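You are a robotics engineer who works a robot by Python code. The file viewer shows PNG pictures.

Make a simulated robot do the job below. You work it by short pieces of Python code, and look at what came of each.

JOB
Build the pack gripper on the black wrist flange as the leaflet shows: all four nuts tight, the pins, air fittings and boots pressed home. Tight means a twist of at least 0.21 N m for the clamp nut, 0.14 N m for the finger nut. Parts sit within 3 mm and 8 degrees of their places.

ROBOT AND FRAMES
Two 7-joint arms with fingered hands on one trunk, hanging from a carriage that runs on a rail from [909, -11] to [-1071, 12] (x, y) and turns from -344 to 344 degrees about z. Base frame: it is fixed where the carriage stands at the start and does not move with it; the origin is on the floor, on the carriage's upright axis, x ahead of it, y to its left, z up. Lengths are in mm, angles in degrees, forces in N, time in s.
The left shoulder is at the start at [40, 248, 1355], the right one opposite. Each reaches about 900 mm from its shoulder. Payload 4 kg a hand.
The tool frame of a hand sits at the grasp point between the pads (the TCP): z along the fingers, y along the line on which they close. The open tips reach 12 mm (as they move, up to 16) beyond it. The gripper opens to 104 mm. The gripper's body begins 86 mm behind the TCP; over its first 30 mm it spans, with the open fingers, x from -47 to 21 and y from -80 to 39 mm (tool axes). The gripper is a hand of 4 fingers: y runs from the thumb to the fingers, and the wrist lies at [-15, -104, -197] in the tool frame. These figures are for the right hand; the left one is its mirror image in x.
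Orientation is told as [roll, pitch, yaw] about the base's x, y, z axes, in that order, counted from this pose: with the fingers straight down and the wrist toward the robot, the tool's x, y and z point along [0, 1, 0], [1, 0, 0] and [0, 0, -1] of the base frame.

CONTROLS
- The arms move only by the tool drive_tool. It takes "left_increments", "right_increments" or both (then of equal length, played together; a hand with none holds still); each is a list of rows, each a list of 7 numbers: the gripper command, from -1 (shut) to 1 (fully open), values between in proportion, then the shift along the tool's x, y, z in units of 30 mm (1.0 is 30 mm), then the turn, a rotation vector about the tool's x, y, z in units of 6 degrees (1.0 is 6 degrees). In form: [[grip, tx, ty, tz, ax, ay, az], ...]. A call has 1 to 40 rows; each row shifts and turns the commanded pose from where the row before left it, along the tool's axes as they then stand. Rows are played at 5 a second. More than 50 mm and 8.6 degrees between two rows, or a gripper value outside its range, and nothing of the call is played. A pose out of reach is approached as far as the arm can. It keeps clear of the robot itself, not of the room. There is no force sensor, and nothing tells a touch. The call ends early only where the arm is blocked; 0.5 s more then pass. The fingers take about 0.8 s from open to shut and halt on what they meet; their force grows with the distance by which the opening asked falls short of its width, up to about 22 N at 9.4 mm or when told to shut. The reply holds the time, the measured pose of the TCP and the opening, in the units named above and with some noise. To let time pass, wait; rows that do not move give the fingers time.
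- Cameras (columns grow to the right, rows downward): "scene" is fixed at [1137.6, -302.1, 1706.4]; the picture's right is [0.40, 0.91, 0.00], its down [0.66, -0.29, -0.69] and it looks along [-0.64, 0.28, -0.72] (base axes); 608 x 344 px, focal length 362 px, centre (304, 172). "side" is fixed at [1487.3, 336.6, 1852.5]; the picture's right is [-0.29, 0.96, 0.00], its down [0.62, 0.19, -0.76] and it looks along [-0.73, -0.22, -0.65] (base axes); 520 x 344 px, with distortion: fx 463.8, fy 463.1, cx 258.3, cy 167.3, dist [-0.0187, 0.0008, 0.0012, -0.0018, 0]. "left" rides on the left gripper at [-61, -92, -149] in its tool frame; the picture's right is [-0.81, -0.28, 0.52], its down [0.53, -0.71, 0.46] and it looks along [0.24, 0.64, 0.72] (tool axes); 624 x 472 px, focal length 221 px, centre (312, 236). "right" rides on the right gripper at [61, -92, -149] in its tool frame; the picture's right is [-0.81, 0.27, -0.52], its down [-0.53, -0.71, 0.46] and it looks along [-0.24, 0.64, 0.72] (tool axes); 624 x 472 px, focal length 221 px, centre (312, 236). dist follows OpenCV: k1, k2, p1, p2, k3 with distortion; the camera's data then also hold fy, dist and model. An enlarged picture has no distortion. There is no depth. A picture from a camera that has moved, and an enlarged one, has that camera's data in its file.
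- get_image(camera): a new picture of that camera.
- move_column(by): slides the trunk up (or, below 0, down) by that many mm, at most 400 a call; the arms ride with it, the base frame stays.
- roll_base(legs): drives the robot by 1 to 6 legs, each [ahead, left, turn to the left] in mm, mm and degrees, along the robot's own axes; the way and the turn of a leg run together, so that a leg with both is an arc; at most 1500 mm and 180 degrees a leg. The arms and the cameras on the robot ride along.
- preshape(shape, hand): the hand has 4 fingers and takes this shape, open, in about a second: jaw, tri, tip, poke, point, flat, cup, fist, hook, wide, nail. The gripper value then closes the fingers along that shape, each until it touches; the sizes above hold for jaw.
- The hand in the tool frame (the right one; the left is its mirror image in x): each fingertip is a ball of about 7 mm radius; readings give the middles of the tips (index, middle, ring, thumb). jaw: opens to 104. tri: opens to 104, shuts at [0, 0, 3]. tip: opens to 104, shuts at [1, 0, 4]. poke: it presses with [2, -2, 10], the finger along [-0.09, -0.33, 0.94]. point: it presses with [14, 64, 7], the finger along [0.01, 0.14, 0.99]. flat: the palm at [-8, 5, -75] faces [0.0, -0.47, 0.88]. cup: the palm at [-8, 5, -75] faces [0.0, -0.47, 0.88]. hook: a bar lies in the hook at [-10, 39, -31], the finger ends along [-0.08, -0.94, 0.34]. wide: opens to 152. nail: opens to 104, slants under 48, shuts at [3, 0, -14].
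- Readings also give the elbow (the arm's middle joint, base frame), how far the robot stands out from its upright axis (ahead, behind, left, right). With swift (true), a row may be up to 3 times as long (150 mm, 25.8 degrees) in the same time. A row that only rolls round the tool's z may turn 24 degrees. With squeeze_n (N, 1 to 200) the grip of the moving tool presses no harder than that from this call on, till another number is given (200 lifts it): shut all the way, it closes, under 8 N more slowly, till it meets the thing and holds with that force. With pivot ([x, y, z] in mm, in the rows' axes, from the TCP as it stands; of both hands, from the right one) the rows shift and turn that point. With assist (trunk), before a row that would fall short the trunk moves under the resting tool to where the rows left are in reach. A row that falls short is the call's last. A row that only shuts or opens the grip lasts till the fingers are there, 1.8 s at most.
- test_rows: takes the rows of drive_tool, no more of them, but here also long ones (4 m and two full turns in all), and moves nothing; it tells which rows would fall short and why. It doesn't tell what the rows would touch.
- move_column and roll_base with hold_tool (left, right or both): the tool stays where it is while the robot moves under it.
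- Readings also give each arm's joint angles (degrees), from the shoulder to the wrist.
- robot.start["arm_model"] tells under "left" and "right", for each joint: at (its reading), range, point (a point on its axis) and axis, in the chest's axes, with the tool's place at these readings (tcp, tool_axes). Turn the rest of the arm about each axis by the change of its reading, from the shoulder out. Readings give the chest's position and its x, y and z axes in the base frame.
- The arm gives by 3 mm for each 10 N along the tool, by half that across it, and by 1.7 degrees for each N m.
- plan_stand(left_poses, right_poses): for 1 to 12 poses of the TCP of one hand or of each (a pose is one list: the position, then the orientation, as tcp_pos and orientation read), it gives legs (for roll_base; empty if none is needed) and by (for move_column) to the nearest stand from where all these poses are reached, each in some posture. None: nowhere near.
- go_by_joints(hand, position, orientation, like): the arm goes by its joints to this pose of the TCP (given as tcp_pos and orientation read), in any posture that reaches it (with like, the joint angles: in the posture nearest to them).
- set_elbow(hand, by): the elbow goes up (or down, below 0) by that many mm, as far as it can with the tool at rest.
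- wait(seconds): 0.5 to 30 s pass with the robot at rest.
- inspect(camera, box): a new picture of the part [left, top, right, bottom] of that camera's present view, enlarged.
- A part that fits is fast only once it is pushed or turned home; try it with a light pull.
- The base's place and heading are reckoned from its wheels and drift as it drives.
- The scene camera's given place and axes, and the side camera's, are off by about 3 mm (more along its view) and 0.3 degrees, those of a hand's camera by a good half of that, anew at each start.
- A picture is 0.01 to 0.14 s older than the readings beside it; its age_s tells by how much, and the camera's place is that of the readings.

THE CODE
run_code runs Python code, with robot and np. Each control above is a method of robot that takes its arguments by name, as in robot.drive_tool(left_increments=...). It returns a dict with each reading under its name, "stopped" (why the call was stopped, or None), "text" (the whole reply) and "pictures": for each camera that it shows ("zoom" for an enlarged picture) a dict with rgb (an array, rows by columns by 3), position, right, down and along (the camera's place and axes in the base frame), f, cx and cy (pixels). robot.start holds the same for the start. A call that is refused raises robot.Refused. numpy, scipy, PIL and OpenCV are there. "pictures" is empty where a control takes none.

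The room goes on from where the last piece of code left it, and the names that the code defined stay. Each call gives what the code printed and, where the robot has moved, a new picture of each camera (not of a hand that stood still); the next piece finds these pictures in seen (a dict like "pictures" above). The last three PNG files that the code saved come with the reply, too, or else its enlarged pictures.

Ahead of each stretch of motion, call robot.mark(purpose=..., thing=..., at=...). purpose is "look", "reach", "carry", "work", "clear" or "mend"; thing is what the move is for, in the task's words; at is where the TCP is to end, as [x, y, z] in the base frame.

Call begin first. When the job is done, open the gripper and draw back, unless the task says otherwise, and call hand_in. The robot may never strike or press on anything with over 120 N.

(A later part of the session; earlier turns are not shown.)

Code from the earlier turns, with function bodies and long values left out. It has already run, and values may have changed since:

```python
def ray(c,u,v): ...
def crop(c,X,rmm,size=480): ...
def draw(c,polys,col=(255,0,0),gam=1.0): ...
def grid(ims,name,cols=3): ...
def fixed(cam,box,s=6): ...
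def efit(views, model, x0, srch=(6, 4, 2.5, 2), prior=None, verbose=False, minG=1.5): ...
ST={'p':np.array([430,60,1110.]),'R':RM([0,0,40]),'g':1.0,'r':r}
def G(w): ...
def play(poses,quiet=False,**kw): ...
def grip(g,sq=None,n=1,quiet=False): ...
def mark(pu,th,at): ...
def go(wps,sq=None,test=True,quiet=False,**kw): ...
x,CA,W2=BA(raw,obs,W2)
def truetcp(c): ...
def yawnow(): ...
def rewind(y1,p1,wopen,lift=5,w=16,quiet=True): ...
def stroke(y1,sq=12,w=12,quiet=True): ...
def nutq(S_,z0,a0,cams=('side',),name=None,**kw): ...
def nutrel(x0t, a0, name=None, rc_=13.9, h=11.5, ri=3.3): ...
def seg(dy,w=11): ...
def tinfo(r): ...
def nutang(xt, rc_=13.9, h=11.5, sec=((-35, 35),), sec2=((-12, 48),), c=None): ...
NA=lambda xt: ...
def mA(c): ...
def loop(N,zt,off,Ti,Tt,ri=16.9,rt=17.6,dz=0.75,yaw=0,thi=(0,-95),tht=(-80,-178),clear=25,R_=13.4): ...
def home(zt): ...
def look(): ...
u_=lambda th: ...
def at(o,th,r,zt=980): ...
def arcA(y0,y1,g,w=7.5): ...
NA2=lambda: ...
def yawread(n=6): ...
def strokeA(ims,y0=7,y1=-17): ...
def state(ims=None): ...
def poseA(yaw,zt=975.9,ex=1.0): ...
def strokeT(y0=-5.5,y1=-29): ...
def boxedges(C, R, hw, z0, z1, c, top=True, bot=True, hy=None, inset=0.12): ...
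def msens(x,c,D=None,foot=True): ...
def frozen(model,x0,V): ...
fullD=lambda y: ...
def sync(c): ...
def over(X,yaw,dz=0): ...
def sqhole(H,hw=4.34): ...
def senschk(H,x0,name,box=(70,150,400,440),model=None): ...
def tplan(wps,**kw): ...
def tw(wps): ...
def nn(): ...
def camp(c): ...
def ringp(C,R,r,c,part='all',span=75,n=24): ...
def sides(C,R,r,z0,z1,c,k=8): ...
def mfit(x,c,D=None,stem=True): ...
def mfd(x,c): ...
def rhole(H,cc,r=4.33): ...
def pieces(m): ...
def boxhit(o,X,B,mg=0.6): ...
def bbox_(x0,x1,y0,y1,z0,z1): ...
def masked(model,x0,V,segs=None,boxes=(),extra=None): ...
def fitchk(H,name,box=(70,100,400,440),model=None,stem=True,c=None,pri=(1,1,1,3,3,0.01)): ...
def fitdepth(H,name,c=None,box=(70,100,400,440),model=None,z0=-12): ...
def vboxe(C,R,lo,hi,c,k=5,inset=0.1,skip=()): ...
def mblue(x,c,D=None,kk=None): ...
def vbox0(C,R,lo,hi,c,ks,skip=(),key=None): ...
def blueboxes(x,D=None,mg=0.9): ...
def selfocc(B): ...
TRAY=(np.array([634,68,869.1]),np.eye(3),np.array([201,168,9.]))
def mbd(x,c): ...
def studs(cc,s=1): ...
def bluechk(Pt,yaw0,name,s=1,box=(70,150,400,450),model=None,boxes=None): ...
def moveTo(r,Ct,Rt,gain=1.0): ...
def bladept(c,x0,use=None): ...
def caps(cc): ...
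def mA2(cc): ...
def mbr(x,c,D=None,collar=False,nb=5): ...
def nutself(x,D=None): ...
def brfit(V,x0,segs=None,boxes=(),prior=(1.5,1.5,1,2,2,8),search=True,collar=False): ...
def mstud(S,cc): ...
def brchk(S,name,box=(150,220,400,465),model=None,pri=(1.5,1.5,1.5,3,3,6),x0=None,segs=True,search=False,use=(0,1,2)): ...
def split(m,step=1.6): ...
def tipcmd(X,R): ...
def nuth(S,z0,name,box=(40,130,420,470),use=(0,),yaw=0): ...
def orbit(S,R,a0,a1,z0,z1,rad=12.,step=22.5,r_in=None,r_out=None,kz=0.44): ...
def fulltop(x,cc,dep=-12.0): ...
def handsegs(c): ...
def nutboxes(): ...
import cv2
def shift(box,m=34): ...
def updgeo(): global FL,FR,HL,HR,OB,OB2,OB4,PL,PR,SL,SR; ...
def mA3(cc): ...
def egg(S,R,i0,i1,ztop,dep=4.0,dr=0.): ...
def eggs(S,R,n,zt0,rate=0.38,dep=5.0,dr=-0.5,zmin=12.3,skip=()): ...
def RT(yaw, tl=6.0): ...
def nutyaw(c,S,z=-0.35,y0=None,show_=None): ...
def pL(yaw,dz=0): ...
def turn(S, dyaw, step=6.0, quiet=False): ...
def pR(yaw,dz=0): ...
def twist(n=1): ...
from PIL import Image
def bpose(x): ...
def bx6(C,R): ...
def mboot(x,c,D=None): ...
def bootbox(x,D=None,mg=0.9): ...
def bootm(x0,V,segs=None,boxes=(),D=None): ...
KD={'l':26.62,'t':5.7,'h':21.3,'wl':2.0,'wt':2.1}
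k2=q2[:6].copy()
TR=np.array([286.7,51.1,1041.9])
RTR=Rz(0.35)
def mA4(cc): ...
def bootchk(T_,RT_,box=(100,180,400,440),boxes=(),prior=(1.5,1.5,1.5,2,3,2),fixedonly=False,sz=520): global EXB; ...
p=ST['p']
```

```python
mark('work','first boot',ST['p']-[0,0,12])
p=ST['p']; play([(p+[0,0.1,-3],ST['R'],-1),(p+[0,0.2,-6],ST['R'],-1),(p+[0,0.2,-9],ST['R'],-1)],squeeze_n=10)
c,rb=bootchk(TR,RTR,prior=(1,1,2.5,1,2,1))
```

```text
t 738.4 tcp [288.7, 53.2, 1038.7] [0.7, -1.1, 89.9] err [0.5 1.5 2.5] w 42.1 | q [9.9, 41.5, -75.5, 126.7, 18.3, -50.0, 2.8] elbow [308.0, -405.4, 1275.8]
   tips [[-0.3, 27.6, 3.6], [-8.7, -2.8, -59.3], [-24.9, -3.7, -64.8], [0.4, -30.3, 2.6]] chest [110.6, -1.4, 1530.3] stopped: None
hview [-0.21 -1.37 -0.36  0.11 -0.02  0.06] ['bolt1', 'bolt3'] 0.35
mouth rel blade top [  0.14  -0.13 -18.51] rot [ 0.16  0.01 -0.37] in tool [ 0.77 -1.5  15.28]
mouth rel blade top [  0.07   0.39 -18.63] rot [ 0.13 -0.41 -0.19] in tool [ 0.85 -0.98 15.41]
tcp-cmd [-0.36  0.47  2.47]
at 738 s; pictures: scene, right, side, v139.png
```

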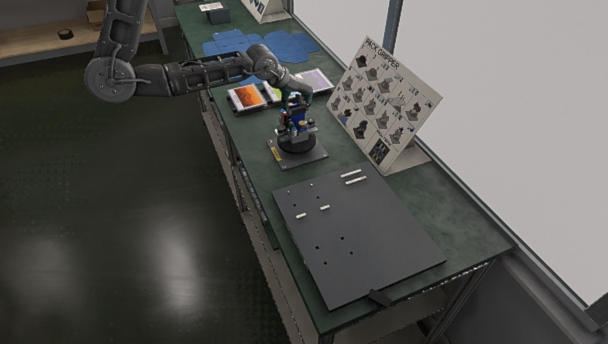

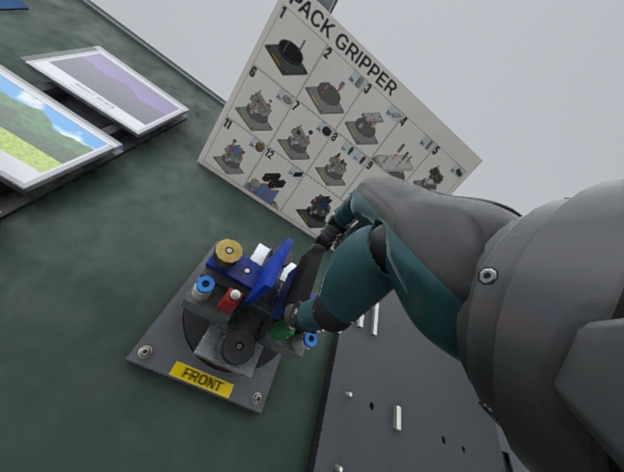

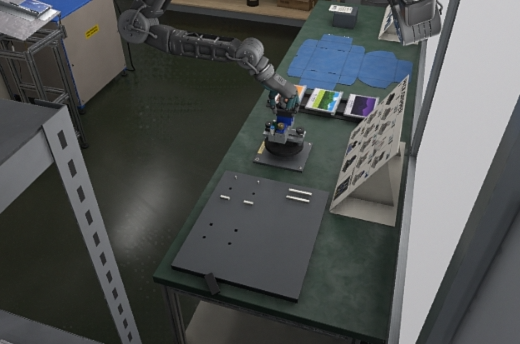

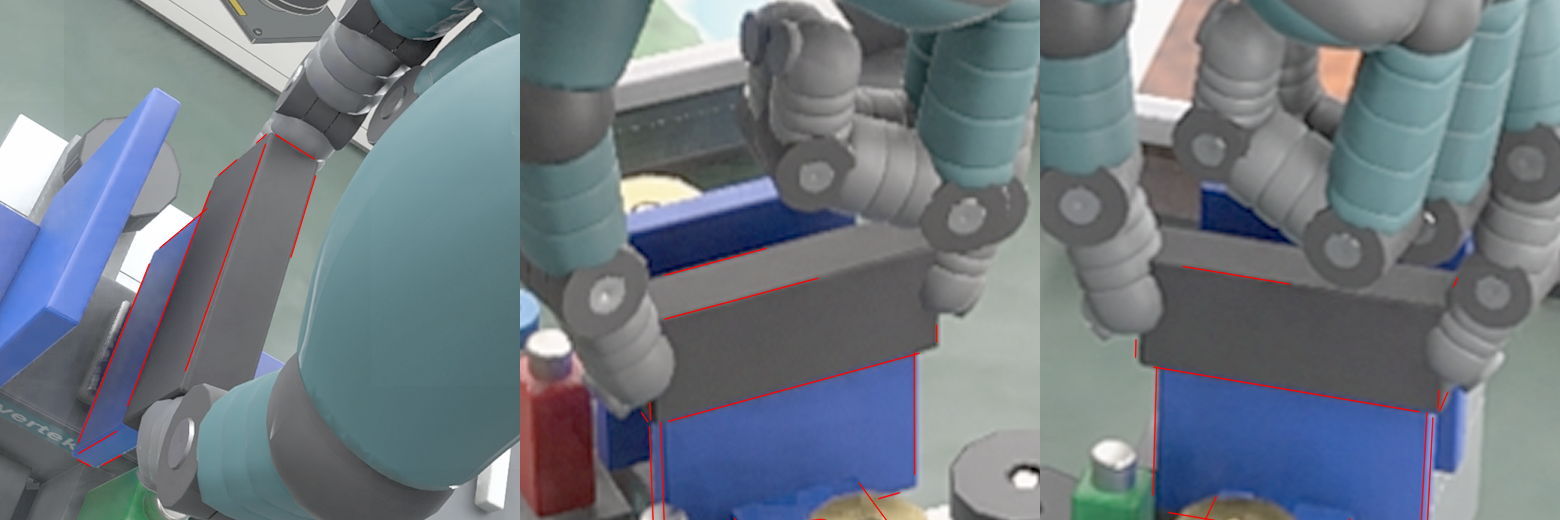

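```python
p=ST['p']; play([(p+[0,0,-2],ST['R'],-1),(p+[0,0,-4],ST['R'],-1),(p+[0,0,-5.5],ST['R'],-1)],squeeze_n=14)
c,rb=bootchk(TR,RTR,prior=(1,1,2.5,1,2,1))
```

```text
t 739.2 tcp [288.4, 53.2, 1037.1] [0.7, -1.3, 89.9] err [0.2 1.5 6.4] w 42.1 | q [9.8, 41.5, -75.5, 126.4, 18.3, -49.6, 2.7] elbow [308.0, -405.4, 1275.8]
   tips [[-0.3, 27.6, 3.6], [-8.7, -2.8, -59.3], [-24.9, -3.7, -64.8], [0.4, -30.3, 2.6]] chest [110.7, -1.5, 1530.3] stopped: None
hview [-0.64 -1.21 -0.09  0.09 -0.01  0.02] ['bolt1', 'bolt3'] 0.32
mouth rel blade top [  0.11  -0.06 -18.6 ] rot [-0.14 -0.42 -0.42] in tool [ 1.12 -1.81 13.75]
mouth rel blade top [  0.1    0.3  -18.64] rot [ 0.09 -0.76 -0.53] in tool [ 1.13 -1.45 13.8 ]
tcp-cmd [-0.08  0.86  6.35]
at 739 s; pictures: scene, side, v140.png
```

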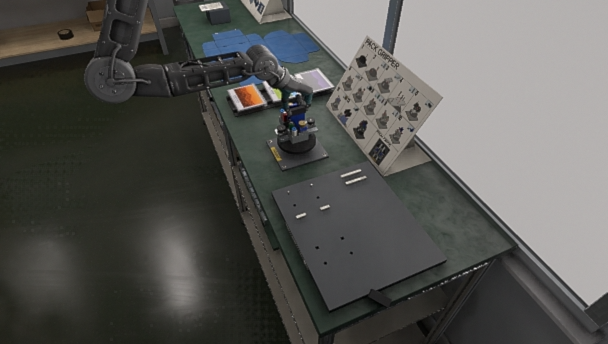

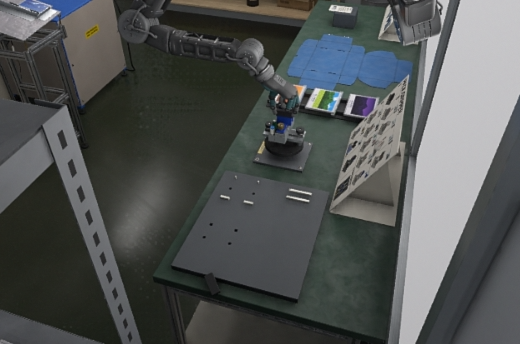

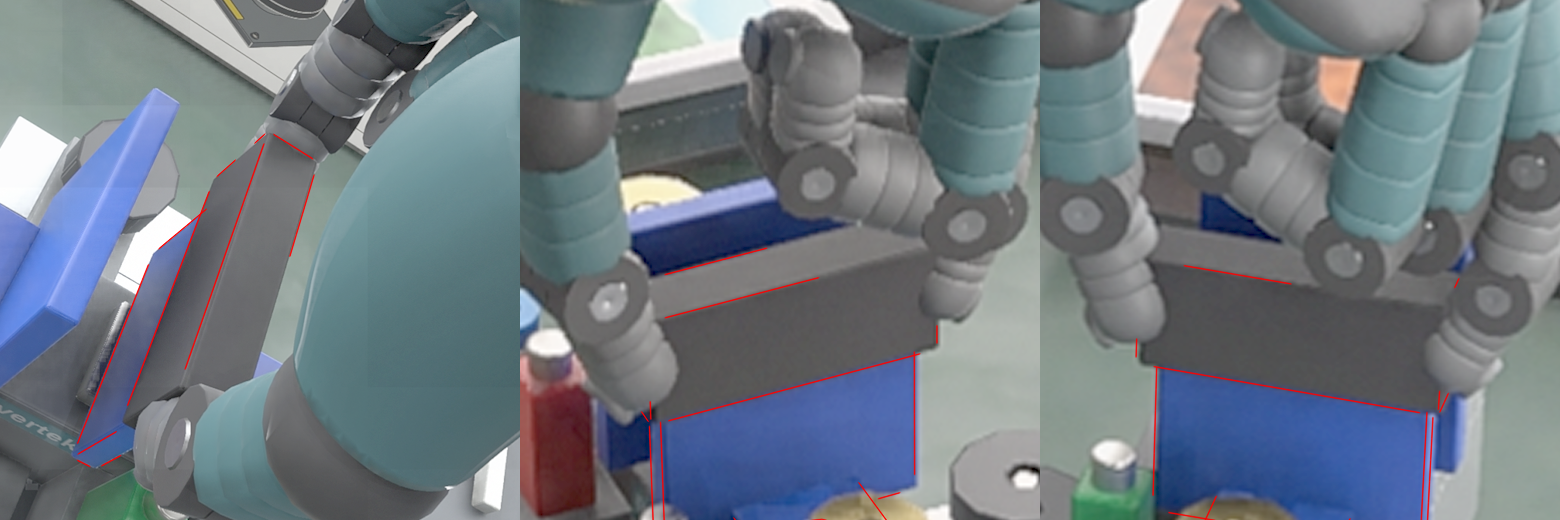

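```python
Vp=[CA['boot2a'],CA['b2h'],CA['b2i']]
outs=[]
for v in Vp:
    m=bootm(k2,[v],boxes=[TRAY]); q=efit([v],m,k2,prior=[1.5,1.5,1.5,1,1,1]); outs.append(q)
    print(q)
def pocket(q,dep):
    C,R=bpose(q); a=KD['t']-KD['wt'];b=KD['l']-KD['wl']
    return [np.array([C+R@[sa*a,sb*b,dep] for sa,sb in((1,1),(1,-1),(-1,-1),(-1,1),(1,1))])]
ims=[]
for v,q in zip(Vp,outs):
    C,R=bpose(q); cc=crop(v,C+R@[0,0,6],30,520); im=cc['rgb'].astype(float); im=np.clip((im-10)/ (np.percentile(im,35)-5),0,1)**0.8*255; cc['rgb']=im.astype(np.uint8)
    ims.append(draw(cc,[(pocket(q,18.6)[0],(255,0,0)),(pocket(q,0)[0],(0,255,0))],gam=1))
    outs_cc=cc
grid(ims,nn(),3)
ims=[]
for v,q in zip(Vp,outs):
    C,R=bpose(q); cc=crop(v,C+R@[0,0,6],30,520); im=cc['rgb'].astype(float); im=np.clip((im-10)/ (np.percentile(im,35)-5),0,1)**0.8*255; cc['rgb']=im.astype(np.uint8)
    ims.append(draw(cc,[],gam=1))
grid(ims,nn(),3)
```

```text
[847.69  26.98 877.21  30.55 109.16 -49.29]
[847.46  27.18 877.33  30.73 109.29 -48.99]
[848.35  26.6  876.86  30.61 109.32 -49.22]
at 739 s; pictures: v141.png, v142.png
```

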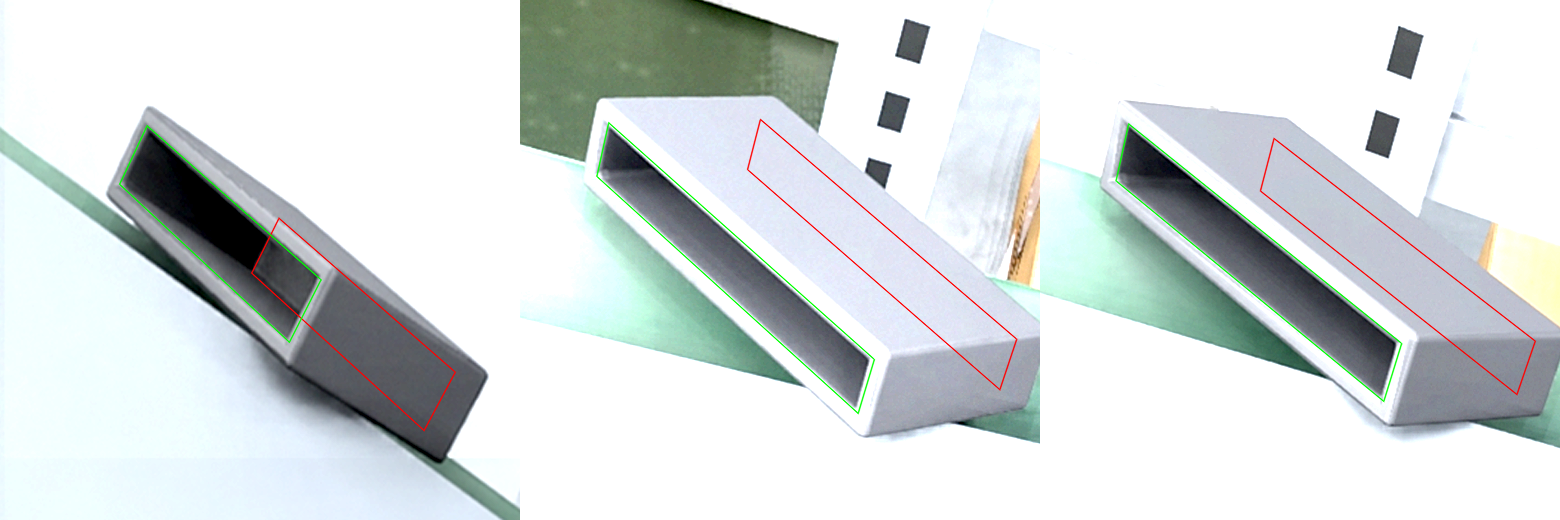

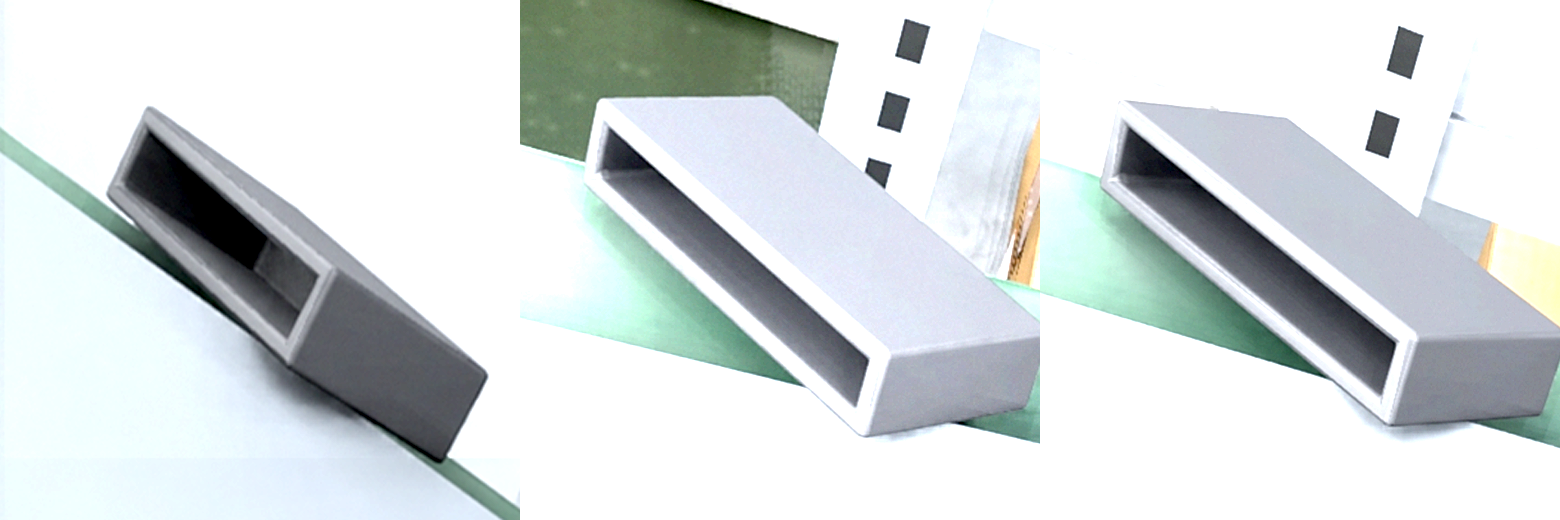

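```python
p=ST['p'].copy(); play([(p+[0,0,-2.5],ST['R'],-1),(p+[0,0,-3],ST['R'],-1),(p+[0,0,-3],ST['R'],-1)],squeeze_n=16)
c,rb=bootchk(TR,RTR,prior=(1,1,2.5,1,2,1),sz=400)
play([(p+[0,0,3],ST['R'],G(56)),(p+[0,0,6],ST['R'],G(60))],quiet=True)
grip(-1,4,n=2)
c,rb0=bootchk(TR,RTR,prior=(1,1,2.5,1,2,1),sz=400)
p=ST['p'].copy(); play([(p+[0,0,2],ST['R'],-1),(p+[0,0,4],ST['R'],-1)])
C_,R_=bpose(rb0);pt_,Rt_=truetcp(c); fbk=Rt_.T@(C_-pt_-[0,0,2])
c,rb=bootchk(TR,RTR,prior=(1,1,2.5,1,2,1))
```

```text
t 739.9 tcp [289.2, 53.5, 1035.6] [0.7, -1.4, 89.8] err [1.  1.8 7.9] w 42.0 | q [9.8, 41.4, -75.5, 126.1, 18.2, -49.3, 2.7] elbow [308.5, -408.0, 1272.8]
   tips [[0.6, 26.1, 4.6], [-8.7, -2.8, -59.3], [-24.9, -3.7, -64.8], [0.4, -30.3, 2.6]] chest [110.8, -1.5, 1530.3] stopped: None
hview [-0.74 -0.91 -0.14  0.08 -0.02  0.07] ['bolt1', 'bolt3'] 0.31
mouth rel blade top [  0.15   0.06 -18.58] rot [-0.31 -0.41 -0.3 ] in tool [ 1.53 -1.85 12.25]
mouth rel blade top [  0.15   0.56 -18.6 ] rot [-0.3  -0.79 -0.04] in tool [ 1.54 -1.35 12.28]
tcp-cmd [0.37 1.03 7.87]
t 742.3 tcp [290.1, 52.1, 1037.1] [0.8, -1.1, 89.9] err [1.9 0.4 0.4] w 50.0 | q [9.9, 41.7, -75.4, 126.7, 18.4, -49.9, 2.7] elbow [305.1, -408.1, 1275.5]
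   tips [[0.6, 31.7, 4.2], [-8.9, -2.8, -53.5], [-24.5, -5.4, -61.3], [-0.1, -33.6, 3.4]] chest [110.5, -1.3, 1530.2] stopped: None
hview [-1.21 -0.59 -0.04  0.06 -0.07  0.04] ['bolt1', 'bolt3'] 0.36
mouth rel blade top [  0.02   0.1  -18.54] rot [-0.52 -0.55 -0.49] in tool [ 1.25 -0.27 14.24]
mouth rel blade top [ -1.92   1.37 -19.95] rot [-0.83 -0.92  0.62] in tool [ 3.17  0.96 15.7 ]
tcp-cmd [-0.02 -0.49  0.86]
t 743.0 tcp [288.8, 52.3, 1042.8] [0.8, -1.1, 89.9] err [0.6 0.6 2.1] w 50.0 | q [10.0, 41.8, -75.3, 127.3, 18.5, -50.5, 2.8] elbow [308.6, -407.1, 1274.9]
   tips [[0.6, 31.7, 4.2], [-8.9, -2.8, -53.5], [-24.7, -6.1, -61.8], [-0.1, -33.6, 3.4]] chest [110.5, -1.4, 1530.2] stopped: None
hview [-0.83 -0.86 -0.92  0.13 -0.06  0.03] ['bolt1', 'bolt3'] 0.35
mouth rel blade top [ -0.25  -0.23 -14.57] rot [-0.47  0.16 -0.09] in tool [ 1.28 -0.62 14.18]
mouth rel blade top [ -2.69   1.47 -16.34] rot [-0.35 -0.18  0.29] in tool [ 3.71  1.02 16.03]
tcp-cmd [-0.25 -0.48  0.79]
at 743 s; pictures: scene, right, side, v143.png, v144.png, v145.png
```

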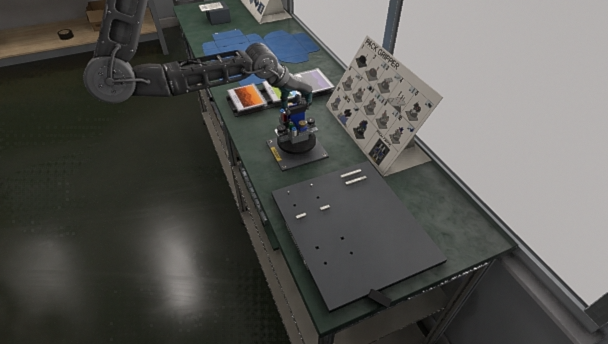

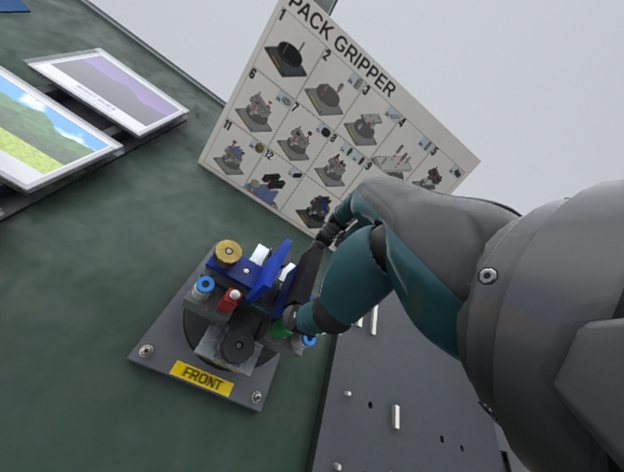

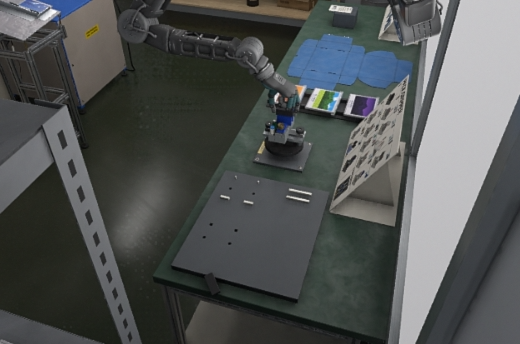

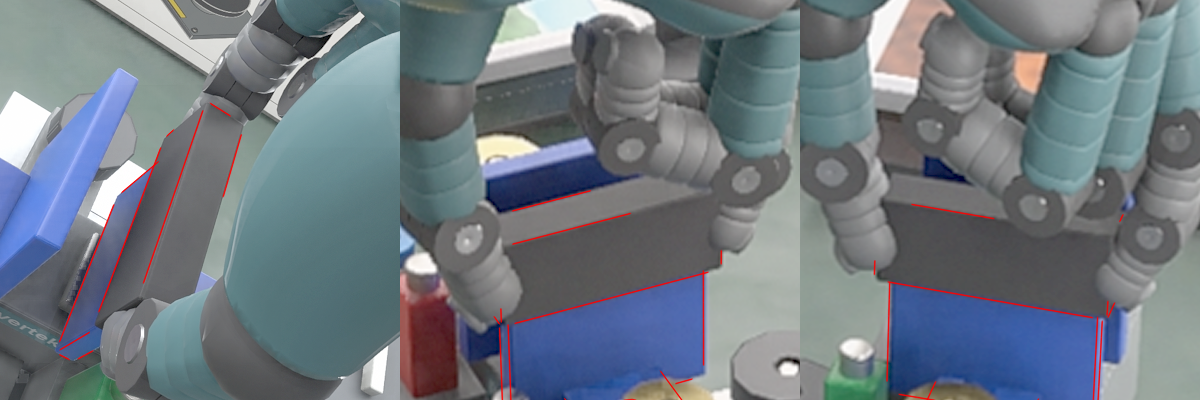

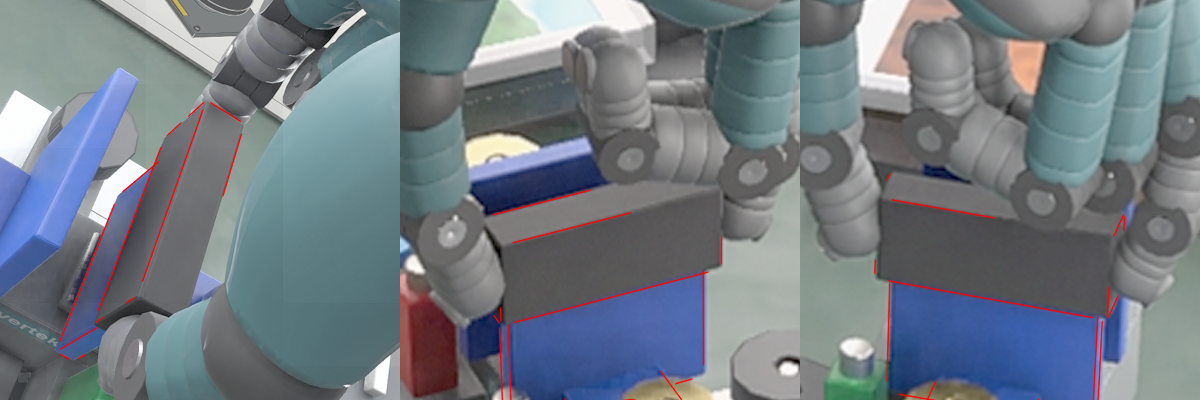

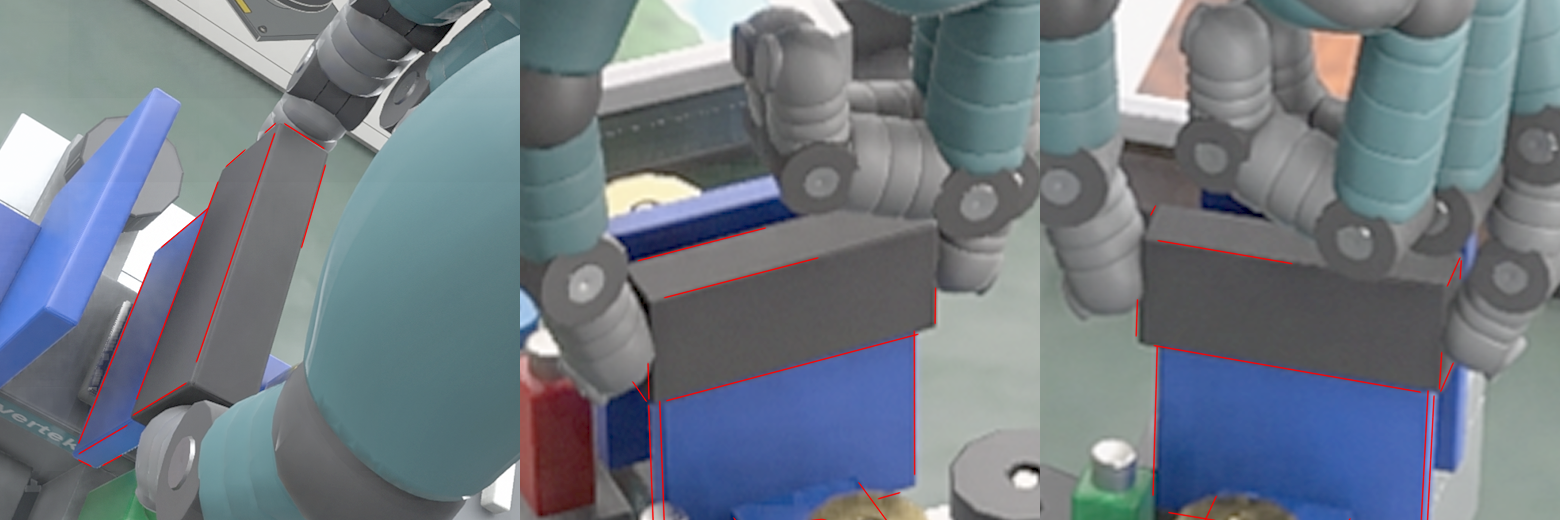

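```python
print(ST['p'],ST['g'],ST['r']['right_tcp_pos'],ST['r']['right_grip_width'])
mark('mend','first boot',ST['p'])
grip(G(60),n=2)
fbk=fbk+np.array([0,0,3.5])
c,rb=bootchk(TR,RTR,prior=(1,1,3,1,2,1))
```

```text
[ 288.17   51.66 1040.72] -1 [288.8, 52.3, 1042.8] 50.0
t 744.5 tcp [288.9, 52.2, 1042.6] [0.8, -1.1, 89.9] err [0.7 0.5 1.9] w 59.1 | q [10.0, 41.8, -75.3, 127.2, 18.5, -50.4, 2.8] elbow [308.6, -407.1, 1274.9]
   tips [[-0.4, 36.2, 4.5], [-8.9, -4.3, -48.6], [-24.6, -7.4, -56.0], [-0.5, -37.9, 3.5]] chest [110.5, -1.4, 1530.2] stopped: None
hview [-0.82 -0.76 -0.88  0.09 -0.04  0.05] ['bolt1', 'bolt3'] 0.33
mouth rel blade top [ -0.01  -0.01 -17.25] rot [-0.17 -0.58 -0.27] in tool [ 1.12 -0.49 16.71]
mouth rel blade top [  0.05   0.09 -17.25] rot [-0.55 -1.09  0.63] in tool [ 1.06 -0.39 16.71]
tcp-cmd [-0.13 -0.43  0.62]
at 745 s; pictures: scene, right, side, v146.png
```

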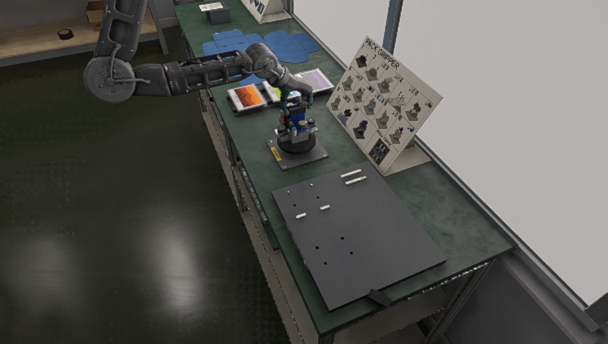

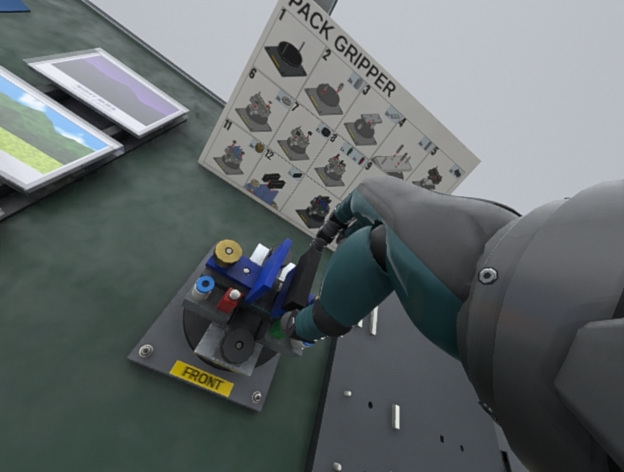

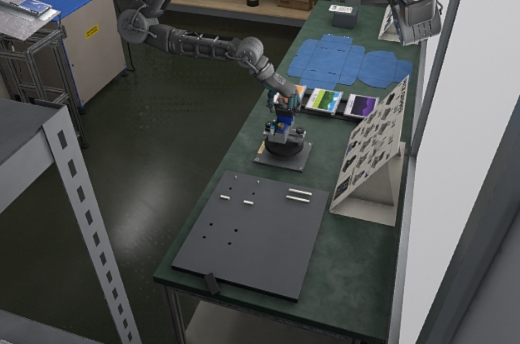

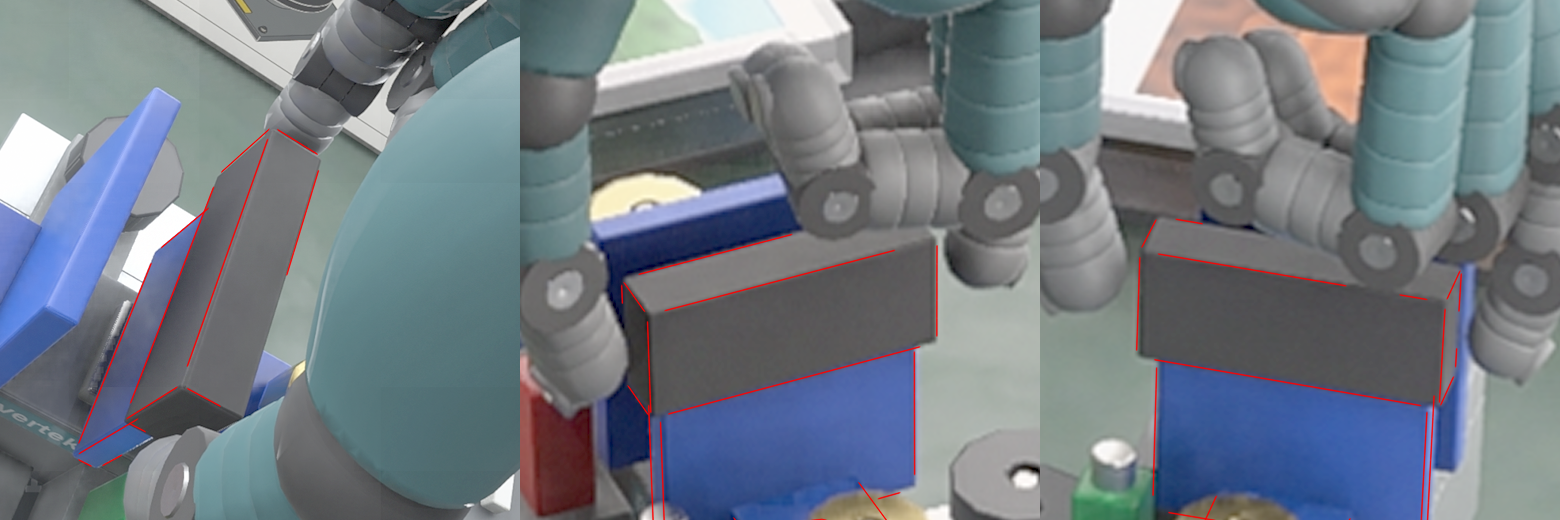

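```python
C_,R_=bpose(rb);pt_,Rt_=truetcp(c); fbk=Rt_.T@(C_-pt_)
mark('work','first boot',ST['p']-[0,0,2])
grip(-1,9,n=2,quiet=True)
p=ST['p'].copy(); play([(p+[0,0,-2.5],ST['R'],-1),(p+[0,0,-5],ST['R'],-1),(p+[0,0,-7],ST['R'],-1),(p+[0,0,-7],ST['R'],-1)])
fbk=fbk-[0,0,1]
c,rb=bootchk(TR,RTR,prior=(1,1,2.5,1,2,1),sz=400)
play([(p+[0,0,-3],ST['R'],G(54)),(p+[0,0,-2],ST['R'],G(58))],quiet=True)
grip(-1,1,n=2)
c,rb0=bootchk(TR,RTR,prior=(1,1,2.5,1,2,1),sz=400)
```

```text
t 747.0 tcp [290.2, 53.7, 1039.1] [0.7, -1.2, 89.9] err [2.  2.  5.4] w 47.9 | q [9.8, 41.6, -75.4, 126.6, 18.3, -49.7, 2.7] elbow [308.4, -406.1, 1272.3]
   tips [[0.6, 29.5, 3.5], [-9.3, -1.3, -58.1], [-25.1, -5.6, -65.2], [-0.4, -32.1, 2.9]] chest [110.6, -1.5, 1530.4] stopped: None
hview [-2.16 -1.13 -0.39  0.17 -0.02  0.07] ['bolt1', 'bolt3'] 0.33
mouth rel blade top [ -0.04   1.01 -18.45] rot [-0.22 -0.51 -0.63] in tool [ 1.11 -0.38 14.81]
mouth rel blade top [ -0.02   1.86 -18.46] rot [-0.06 -0.79 -0.6 ] in tool [ 1.1   0.47 14.84]
tcp-cmd [-0.23  0.46  4.53]
t 749.4 tcp [287.9, 52.2, 1039.7] [0.8, -1.1, 90.0] err [-0.3  0.5  1. ] w 52.6 | q [9.8, 41.6, -75.4, 126.9, 18.4, -50.2, 2.7] elbow [308.4, -406.1, 1272.3]
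   tips [[-0.4, 33.2, 4.2], [-9.0, -3.8, -49.2], [-24.3, -6.2, -56.9], [-0.4, -33.7, 2.7]] chest [110.5, -1.4, 1530.2] stopped: None
hview [-0.85 -1.01 -1.06  0.09 -0.03  0.01] ['bolt1', 'bolt3'] 0.34
mouth rel blade top [ -0.     0.07 -18.46] rot [-0.43 -0.48 -0.72] in tool [ 0.73 -0.66 15.94]
mouth rel blade top [ -0.13   0.29 -18.53] rot [-0.57 -0.86 -0.04] in tool [ 0.85 -0.44 16.01]
tcp-cmd [-0.53 -0.15  0.65]
at 749 s; pictures: scene, right, side, v147.png, v148.png
```

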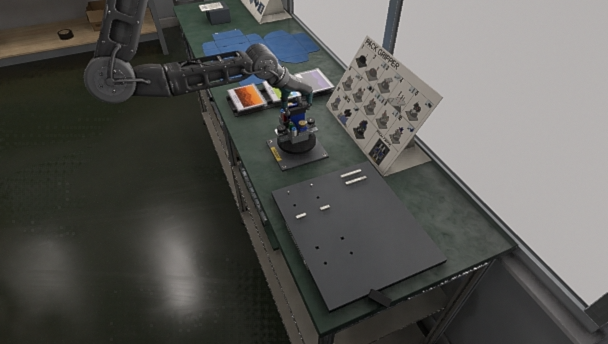

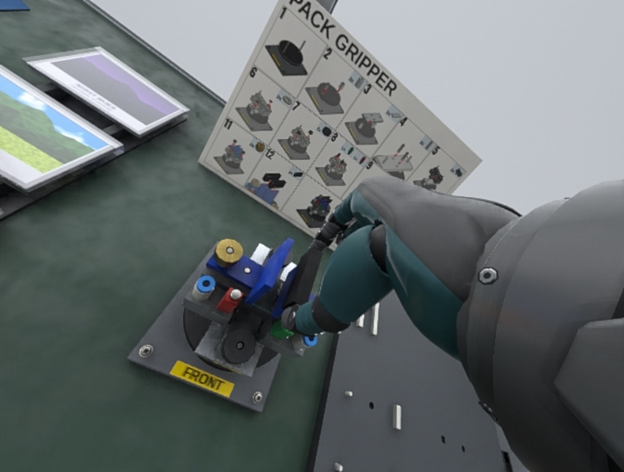

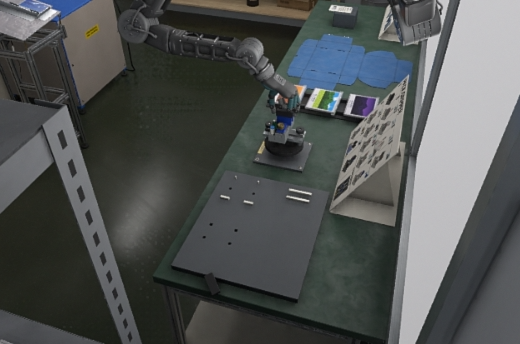

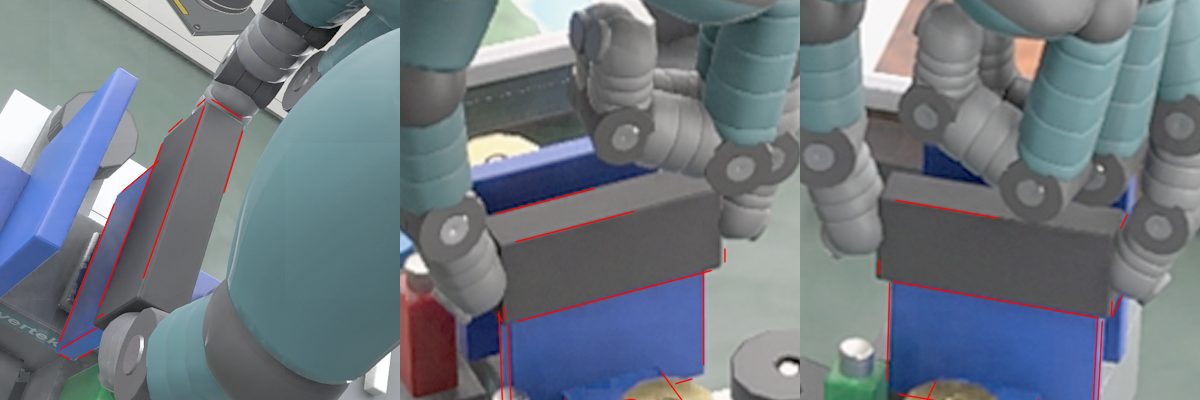

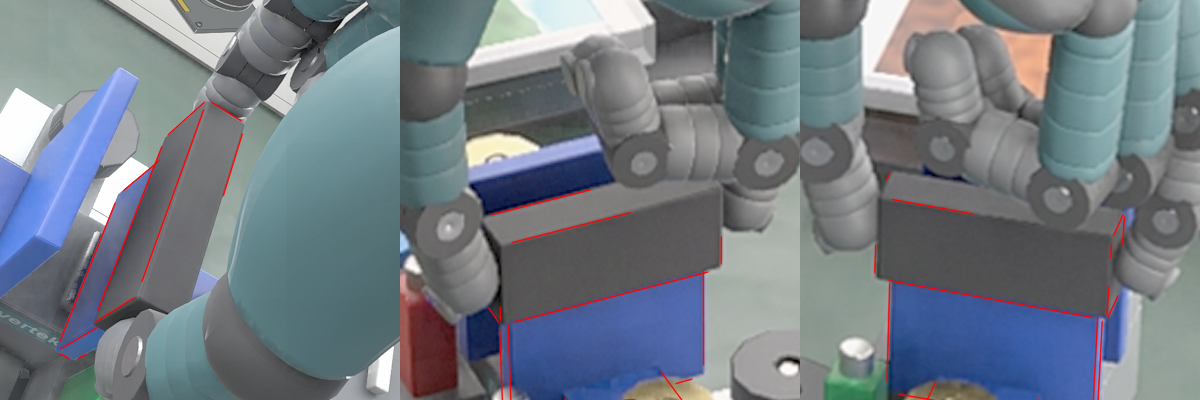

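```python
C_,R_=bpose(rb0);pt_,Rt_=truetcp(c); fbk=Rt_.T@(C_-pt_-[0,0,1.8])
p=ST['p'].copy(); play([(p+[0,0,1.5],ST['R'],-1),(p+[0,0,3],ST['R'],-1)])
c,rb=bootchk(TR,RTR,prior=(1,1,2.5,1,2,1))
```

```text
t 750.3 tcp [288.3, 52.3, 1041.6] [0.8, -1.1, 90.0] err [ 0.1  0.6 -0.1] w 52.2 | q [10.0, 41.8, -75.3, 127.3, 18.6, -50.6, 2.8] elbow [307.8, -408.2, 1273.6]
   tips [[-0.4, 33.2, 4.2], [-9.0, -3.8, -49.2], [-24.3, -6.2, -56.9], [-0.4, -33.7, 2.7]] chest [110.5, -1.4, 1530.2] stopped: None
hview [-0.87 -0.39 -0.17  0.08 -0.04  0.04] ['bolt1', 'bolt3'] 0.31
mouth rel blade top [ -0.05   0.12 -18.48] rot [-0.37 -0.55 -0.65] in tool [ 0.91 -0.57 18.35]
mouth rel blade top [ -0.06   0.29 -18.49] rot [-0.3  -0.97 -0.21] in tool [ 0.92 -0.4  18.36]
tcp-cmd [-0.36 -0.24  0.05]
at 750 s; pictures: scene, side, v149.png
```

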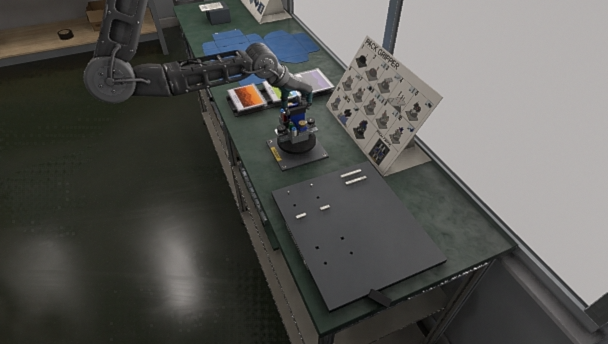

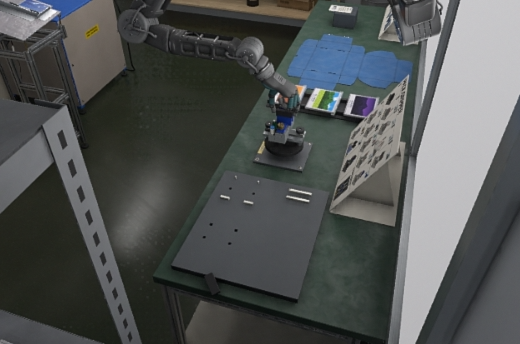

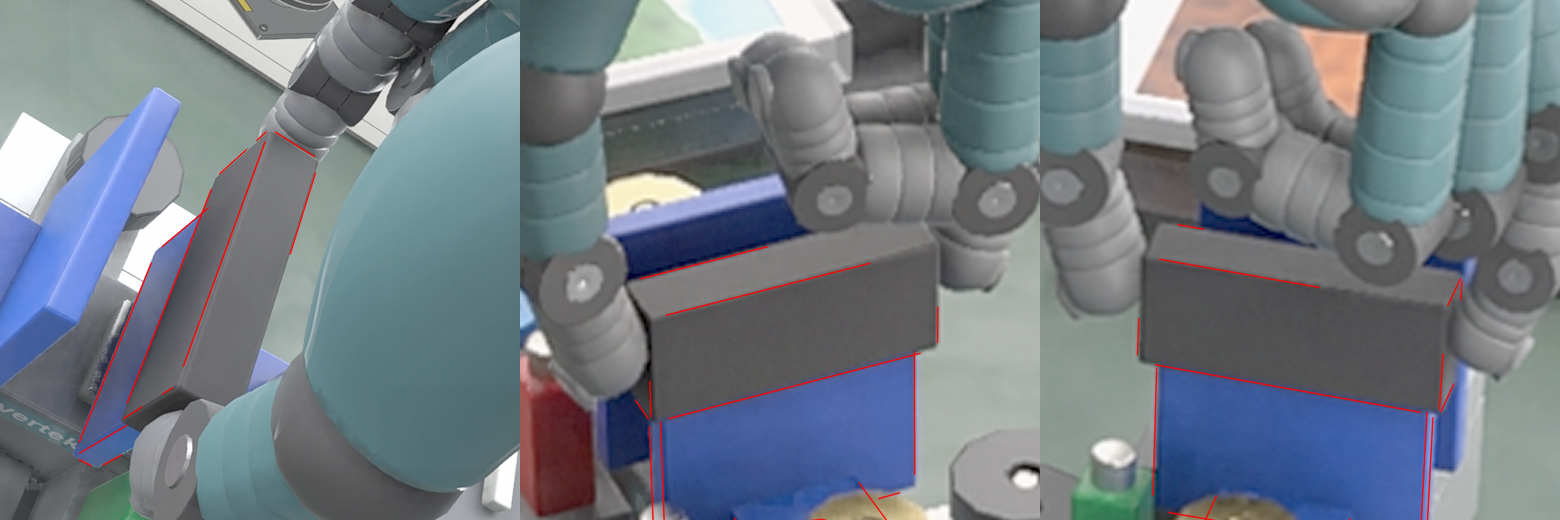

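```python
KR=rb.copy()
sd=fixed('side',[0,80,170,344]); CA['sdrack']=sd
print(sd['rgb'].shape)
im=sd['rgb']; k=700/im.shape[0]; Image.fromarray(cv2.resize(im,None,fx=k,fy=k,interpolation=cv2.INTER_AREA)).save(nn()); print(k)
Image.fromarray(CA['K2']['rgb'][::2,::2]).save(nn())
L=robot.get_image(camera='left')['pictures']['left']; Image.fromarray(L['rgb']).save(nn()); print(L['position'],L['along'])
```

```text
(1584, 1020, 3)
0.44191919191919193
[ 582.3  242.9 1692.8] [0.9  0.43 0.06]
at 750 s; pictures: v150.png, v151.png, v152.png
```

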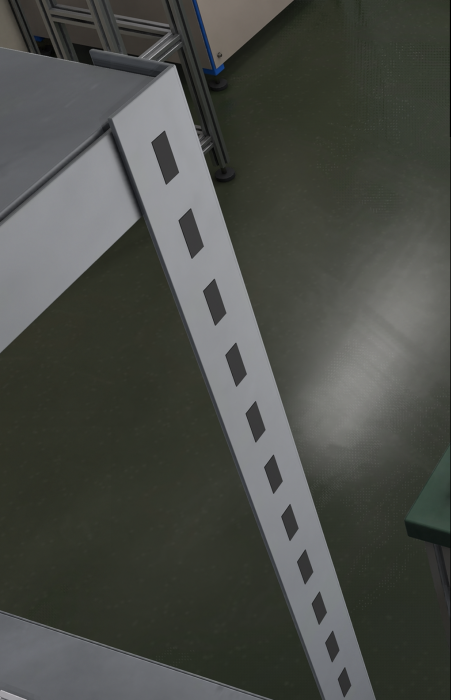

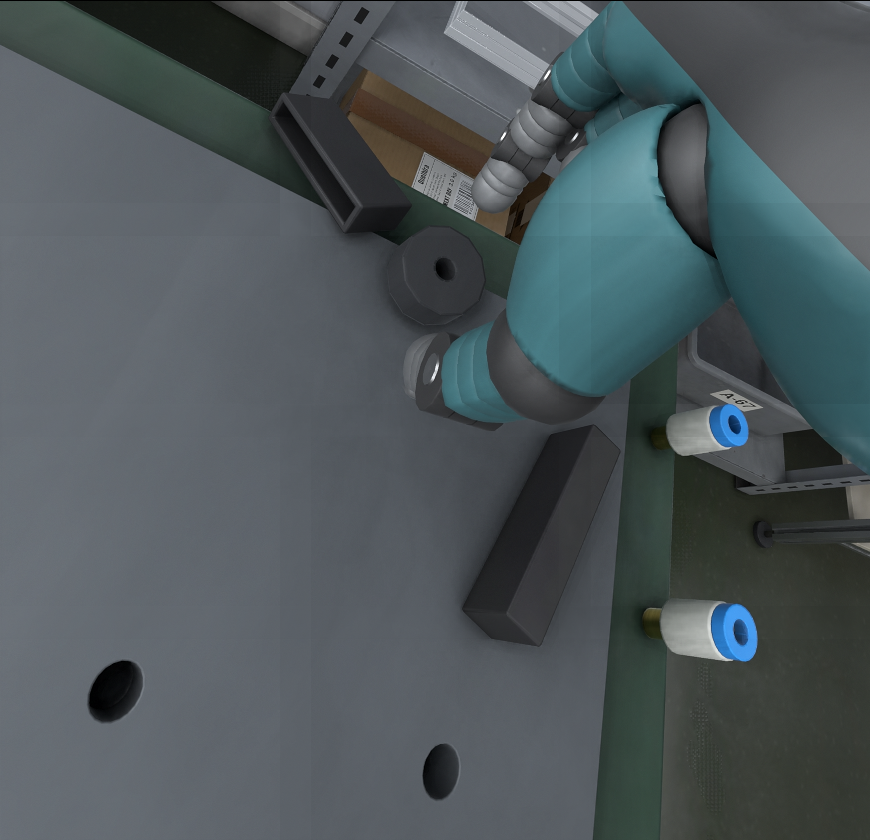

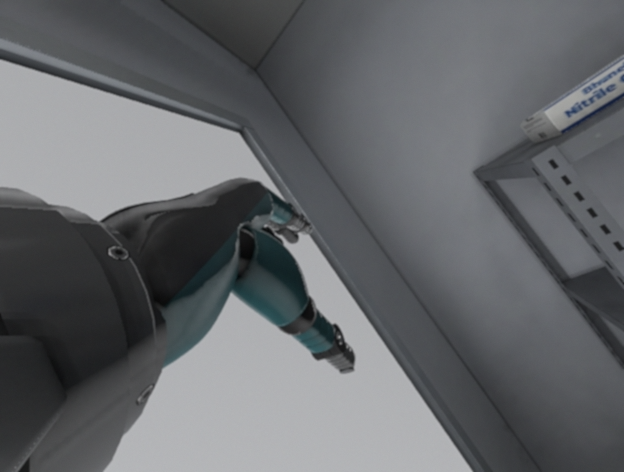

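```python
def azint(obs):
    A=[];b=[]
    for c_,u,v in obs:
        d=ray(c_,u,v); n=np.array([-d[1],d[0]]);n/=np.linalg.norm(n); A.append(n);b.append(n@np.asarray(c_['position'])[:2])
    x=np.linalg.lstsq(np.array(A),np.array(b),rcond=None)[0]; return x,np.array(A)@x-b
r1=CA['rack1']
print('post',azint([(sd,165/k,157/k),(sd,332/k,645/k),(r1,508,24),(r1,449,239),(CA['K2'],2*346,2*40)]))
print('post top',[ (ray(sd,176/k,65/k)) ], 'left cam',azint([(r1,508,24),(L,553,163),(L,592,212),(sd,165/k,157/k)]))
print('room corner',azint([(r1,135,20),(r1,190,250),(L,260,70),(L,420,290)]))
print(np.array(r1['position']))
# heights of shelves at the post
def hat(c_,u,v,xy):
    d=ray(c_,u,v);p=np.asarray(c_['position']);t=((xy-p[:2])@d[:2])/(d[:2]@d[:2]);return p+t*d
xy=azint([(sd,165/k,157/k),(sd,332/k,645/k),(r1,508,24),(r1,449,239)])[0]
print(hat(sd,176/k,65/k,xy),hat(r1,438,355,xy),hat(L,552,146,xy))
S=robot.get_image(camera='scene')['pictures']['scene']
for u,v in((513,246),(500,240),(395,0),(560,270)):
    d=ray(S,u,v);p=np.asarray(S['position']);print((u,v),p+d*(860-p[2])/d[2])
```

```text
post (array([1167.34,   16.98]), array([ 0.11, -0.08,  0.59, -0.27, -0.3 ]))
post top [array([-0.63, -0.59, -0.5 ])] left cam (array([1165.89,   15.93]), array([-0.45,  0.05,  0.3 , -0.18]))
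room corner (array([1536.84,  436.62]), array([ 0.09,  0.06, -4.53,  4.38]))
[ 707.18   14.69 1091.41]
[1157.04   27.59 1592.86] [1166.1    -6.28  598.79] [1161.87    3.99 1599.97]
(513, 246) [874.94 433.99 860.  ]
(500, 240) [846.07 416.07 860.  ]
(395, 0) [-699.12 1106.93  860.  ]
(560, 270) [977.88 489.34 860.  ]
at 750 s; pictures: none, as the robot has not moved
```

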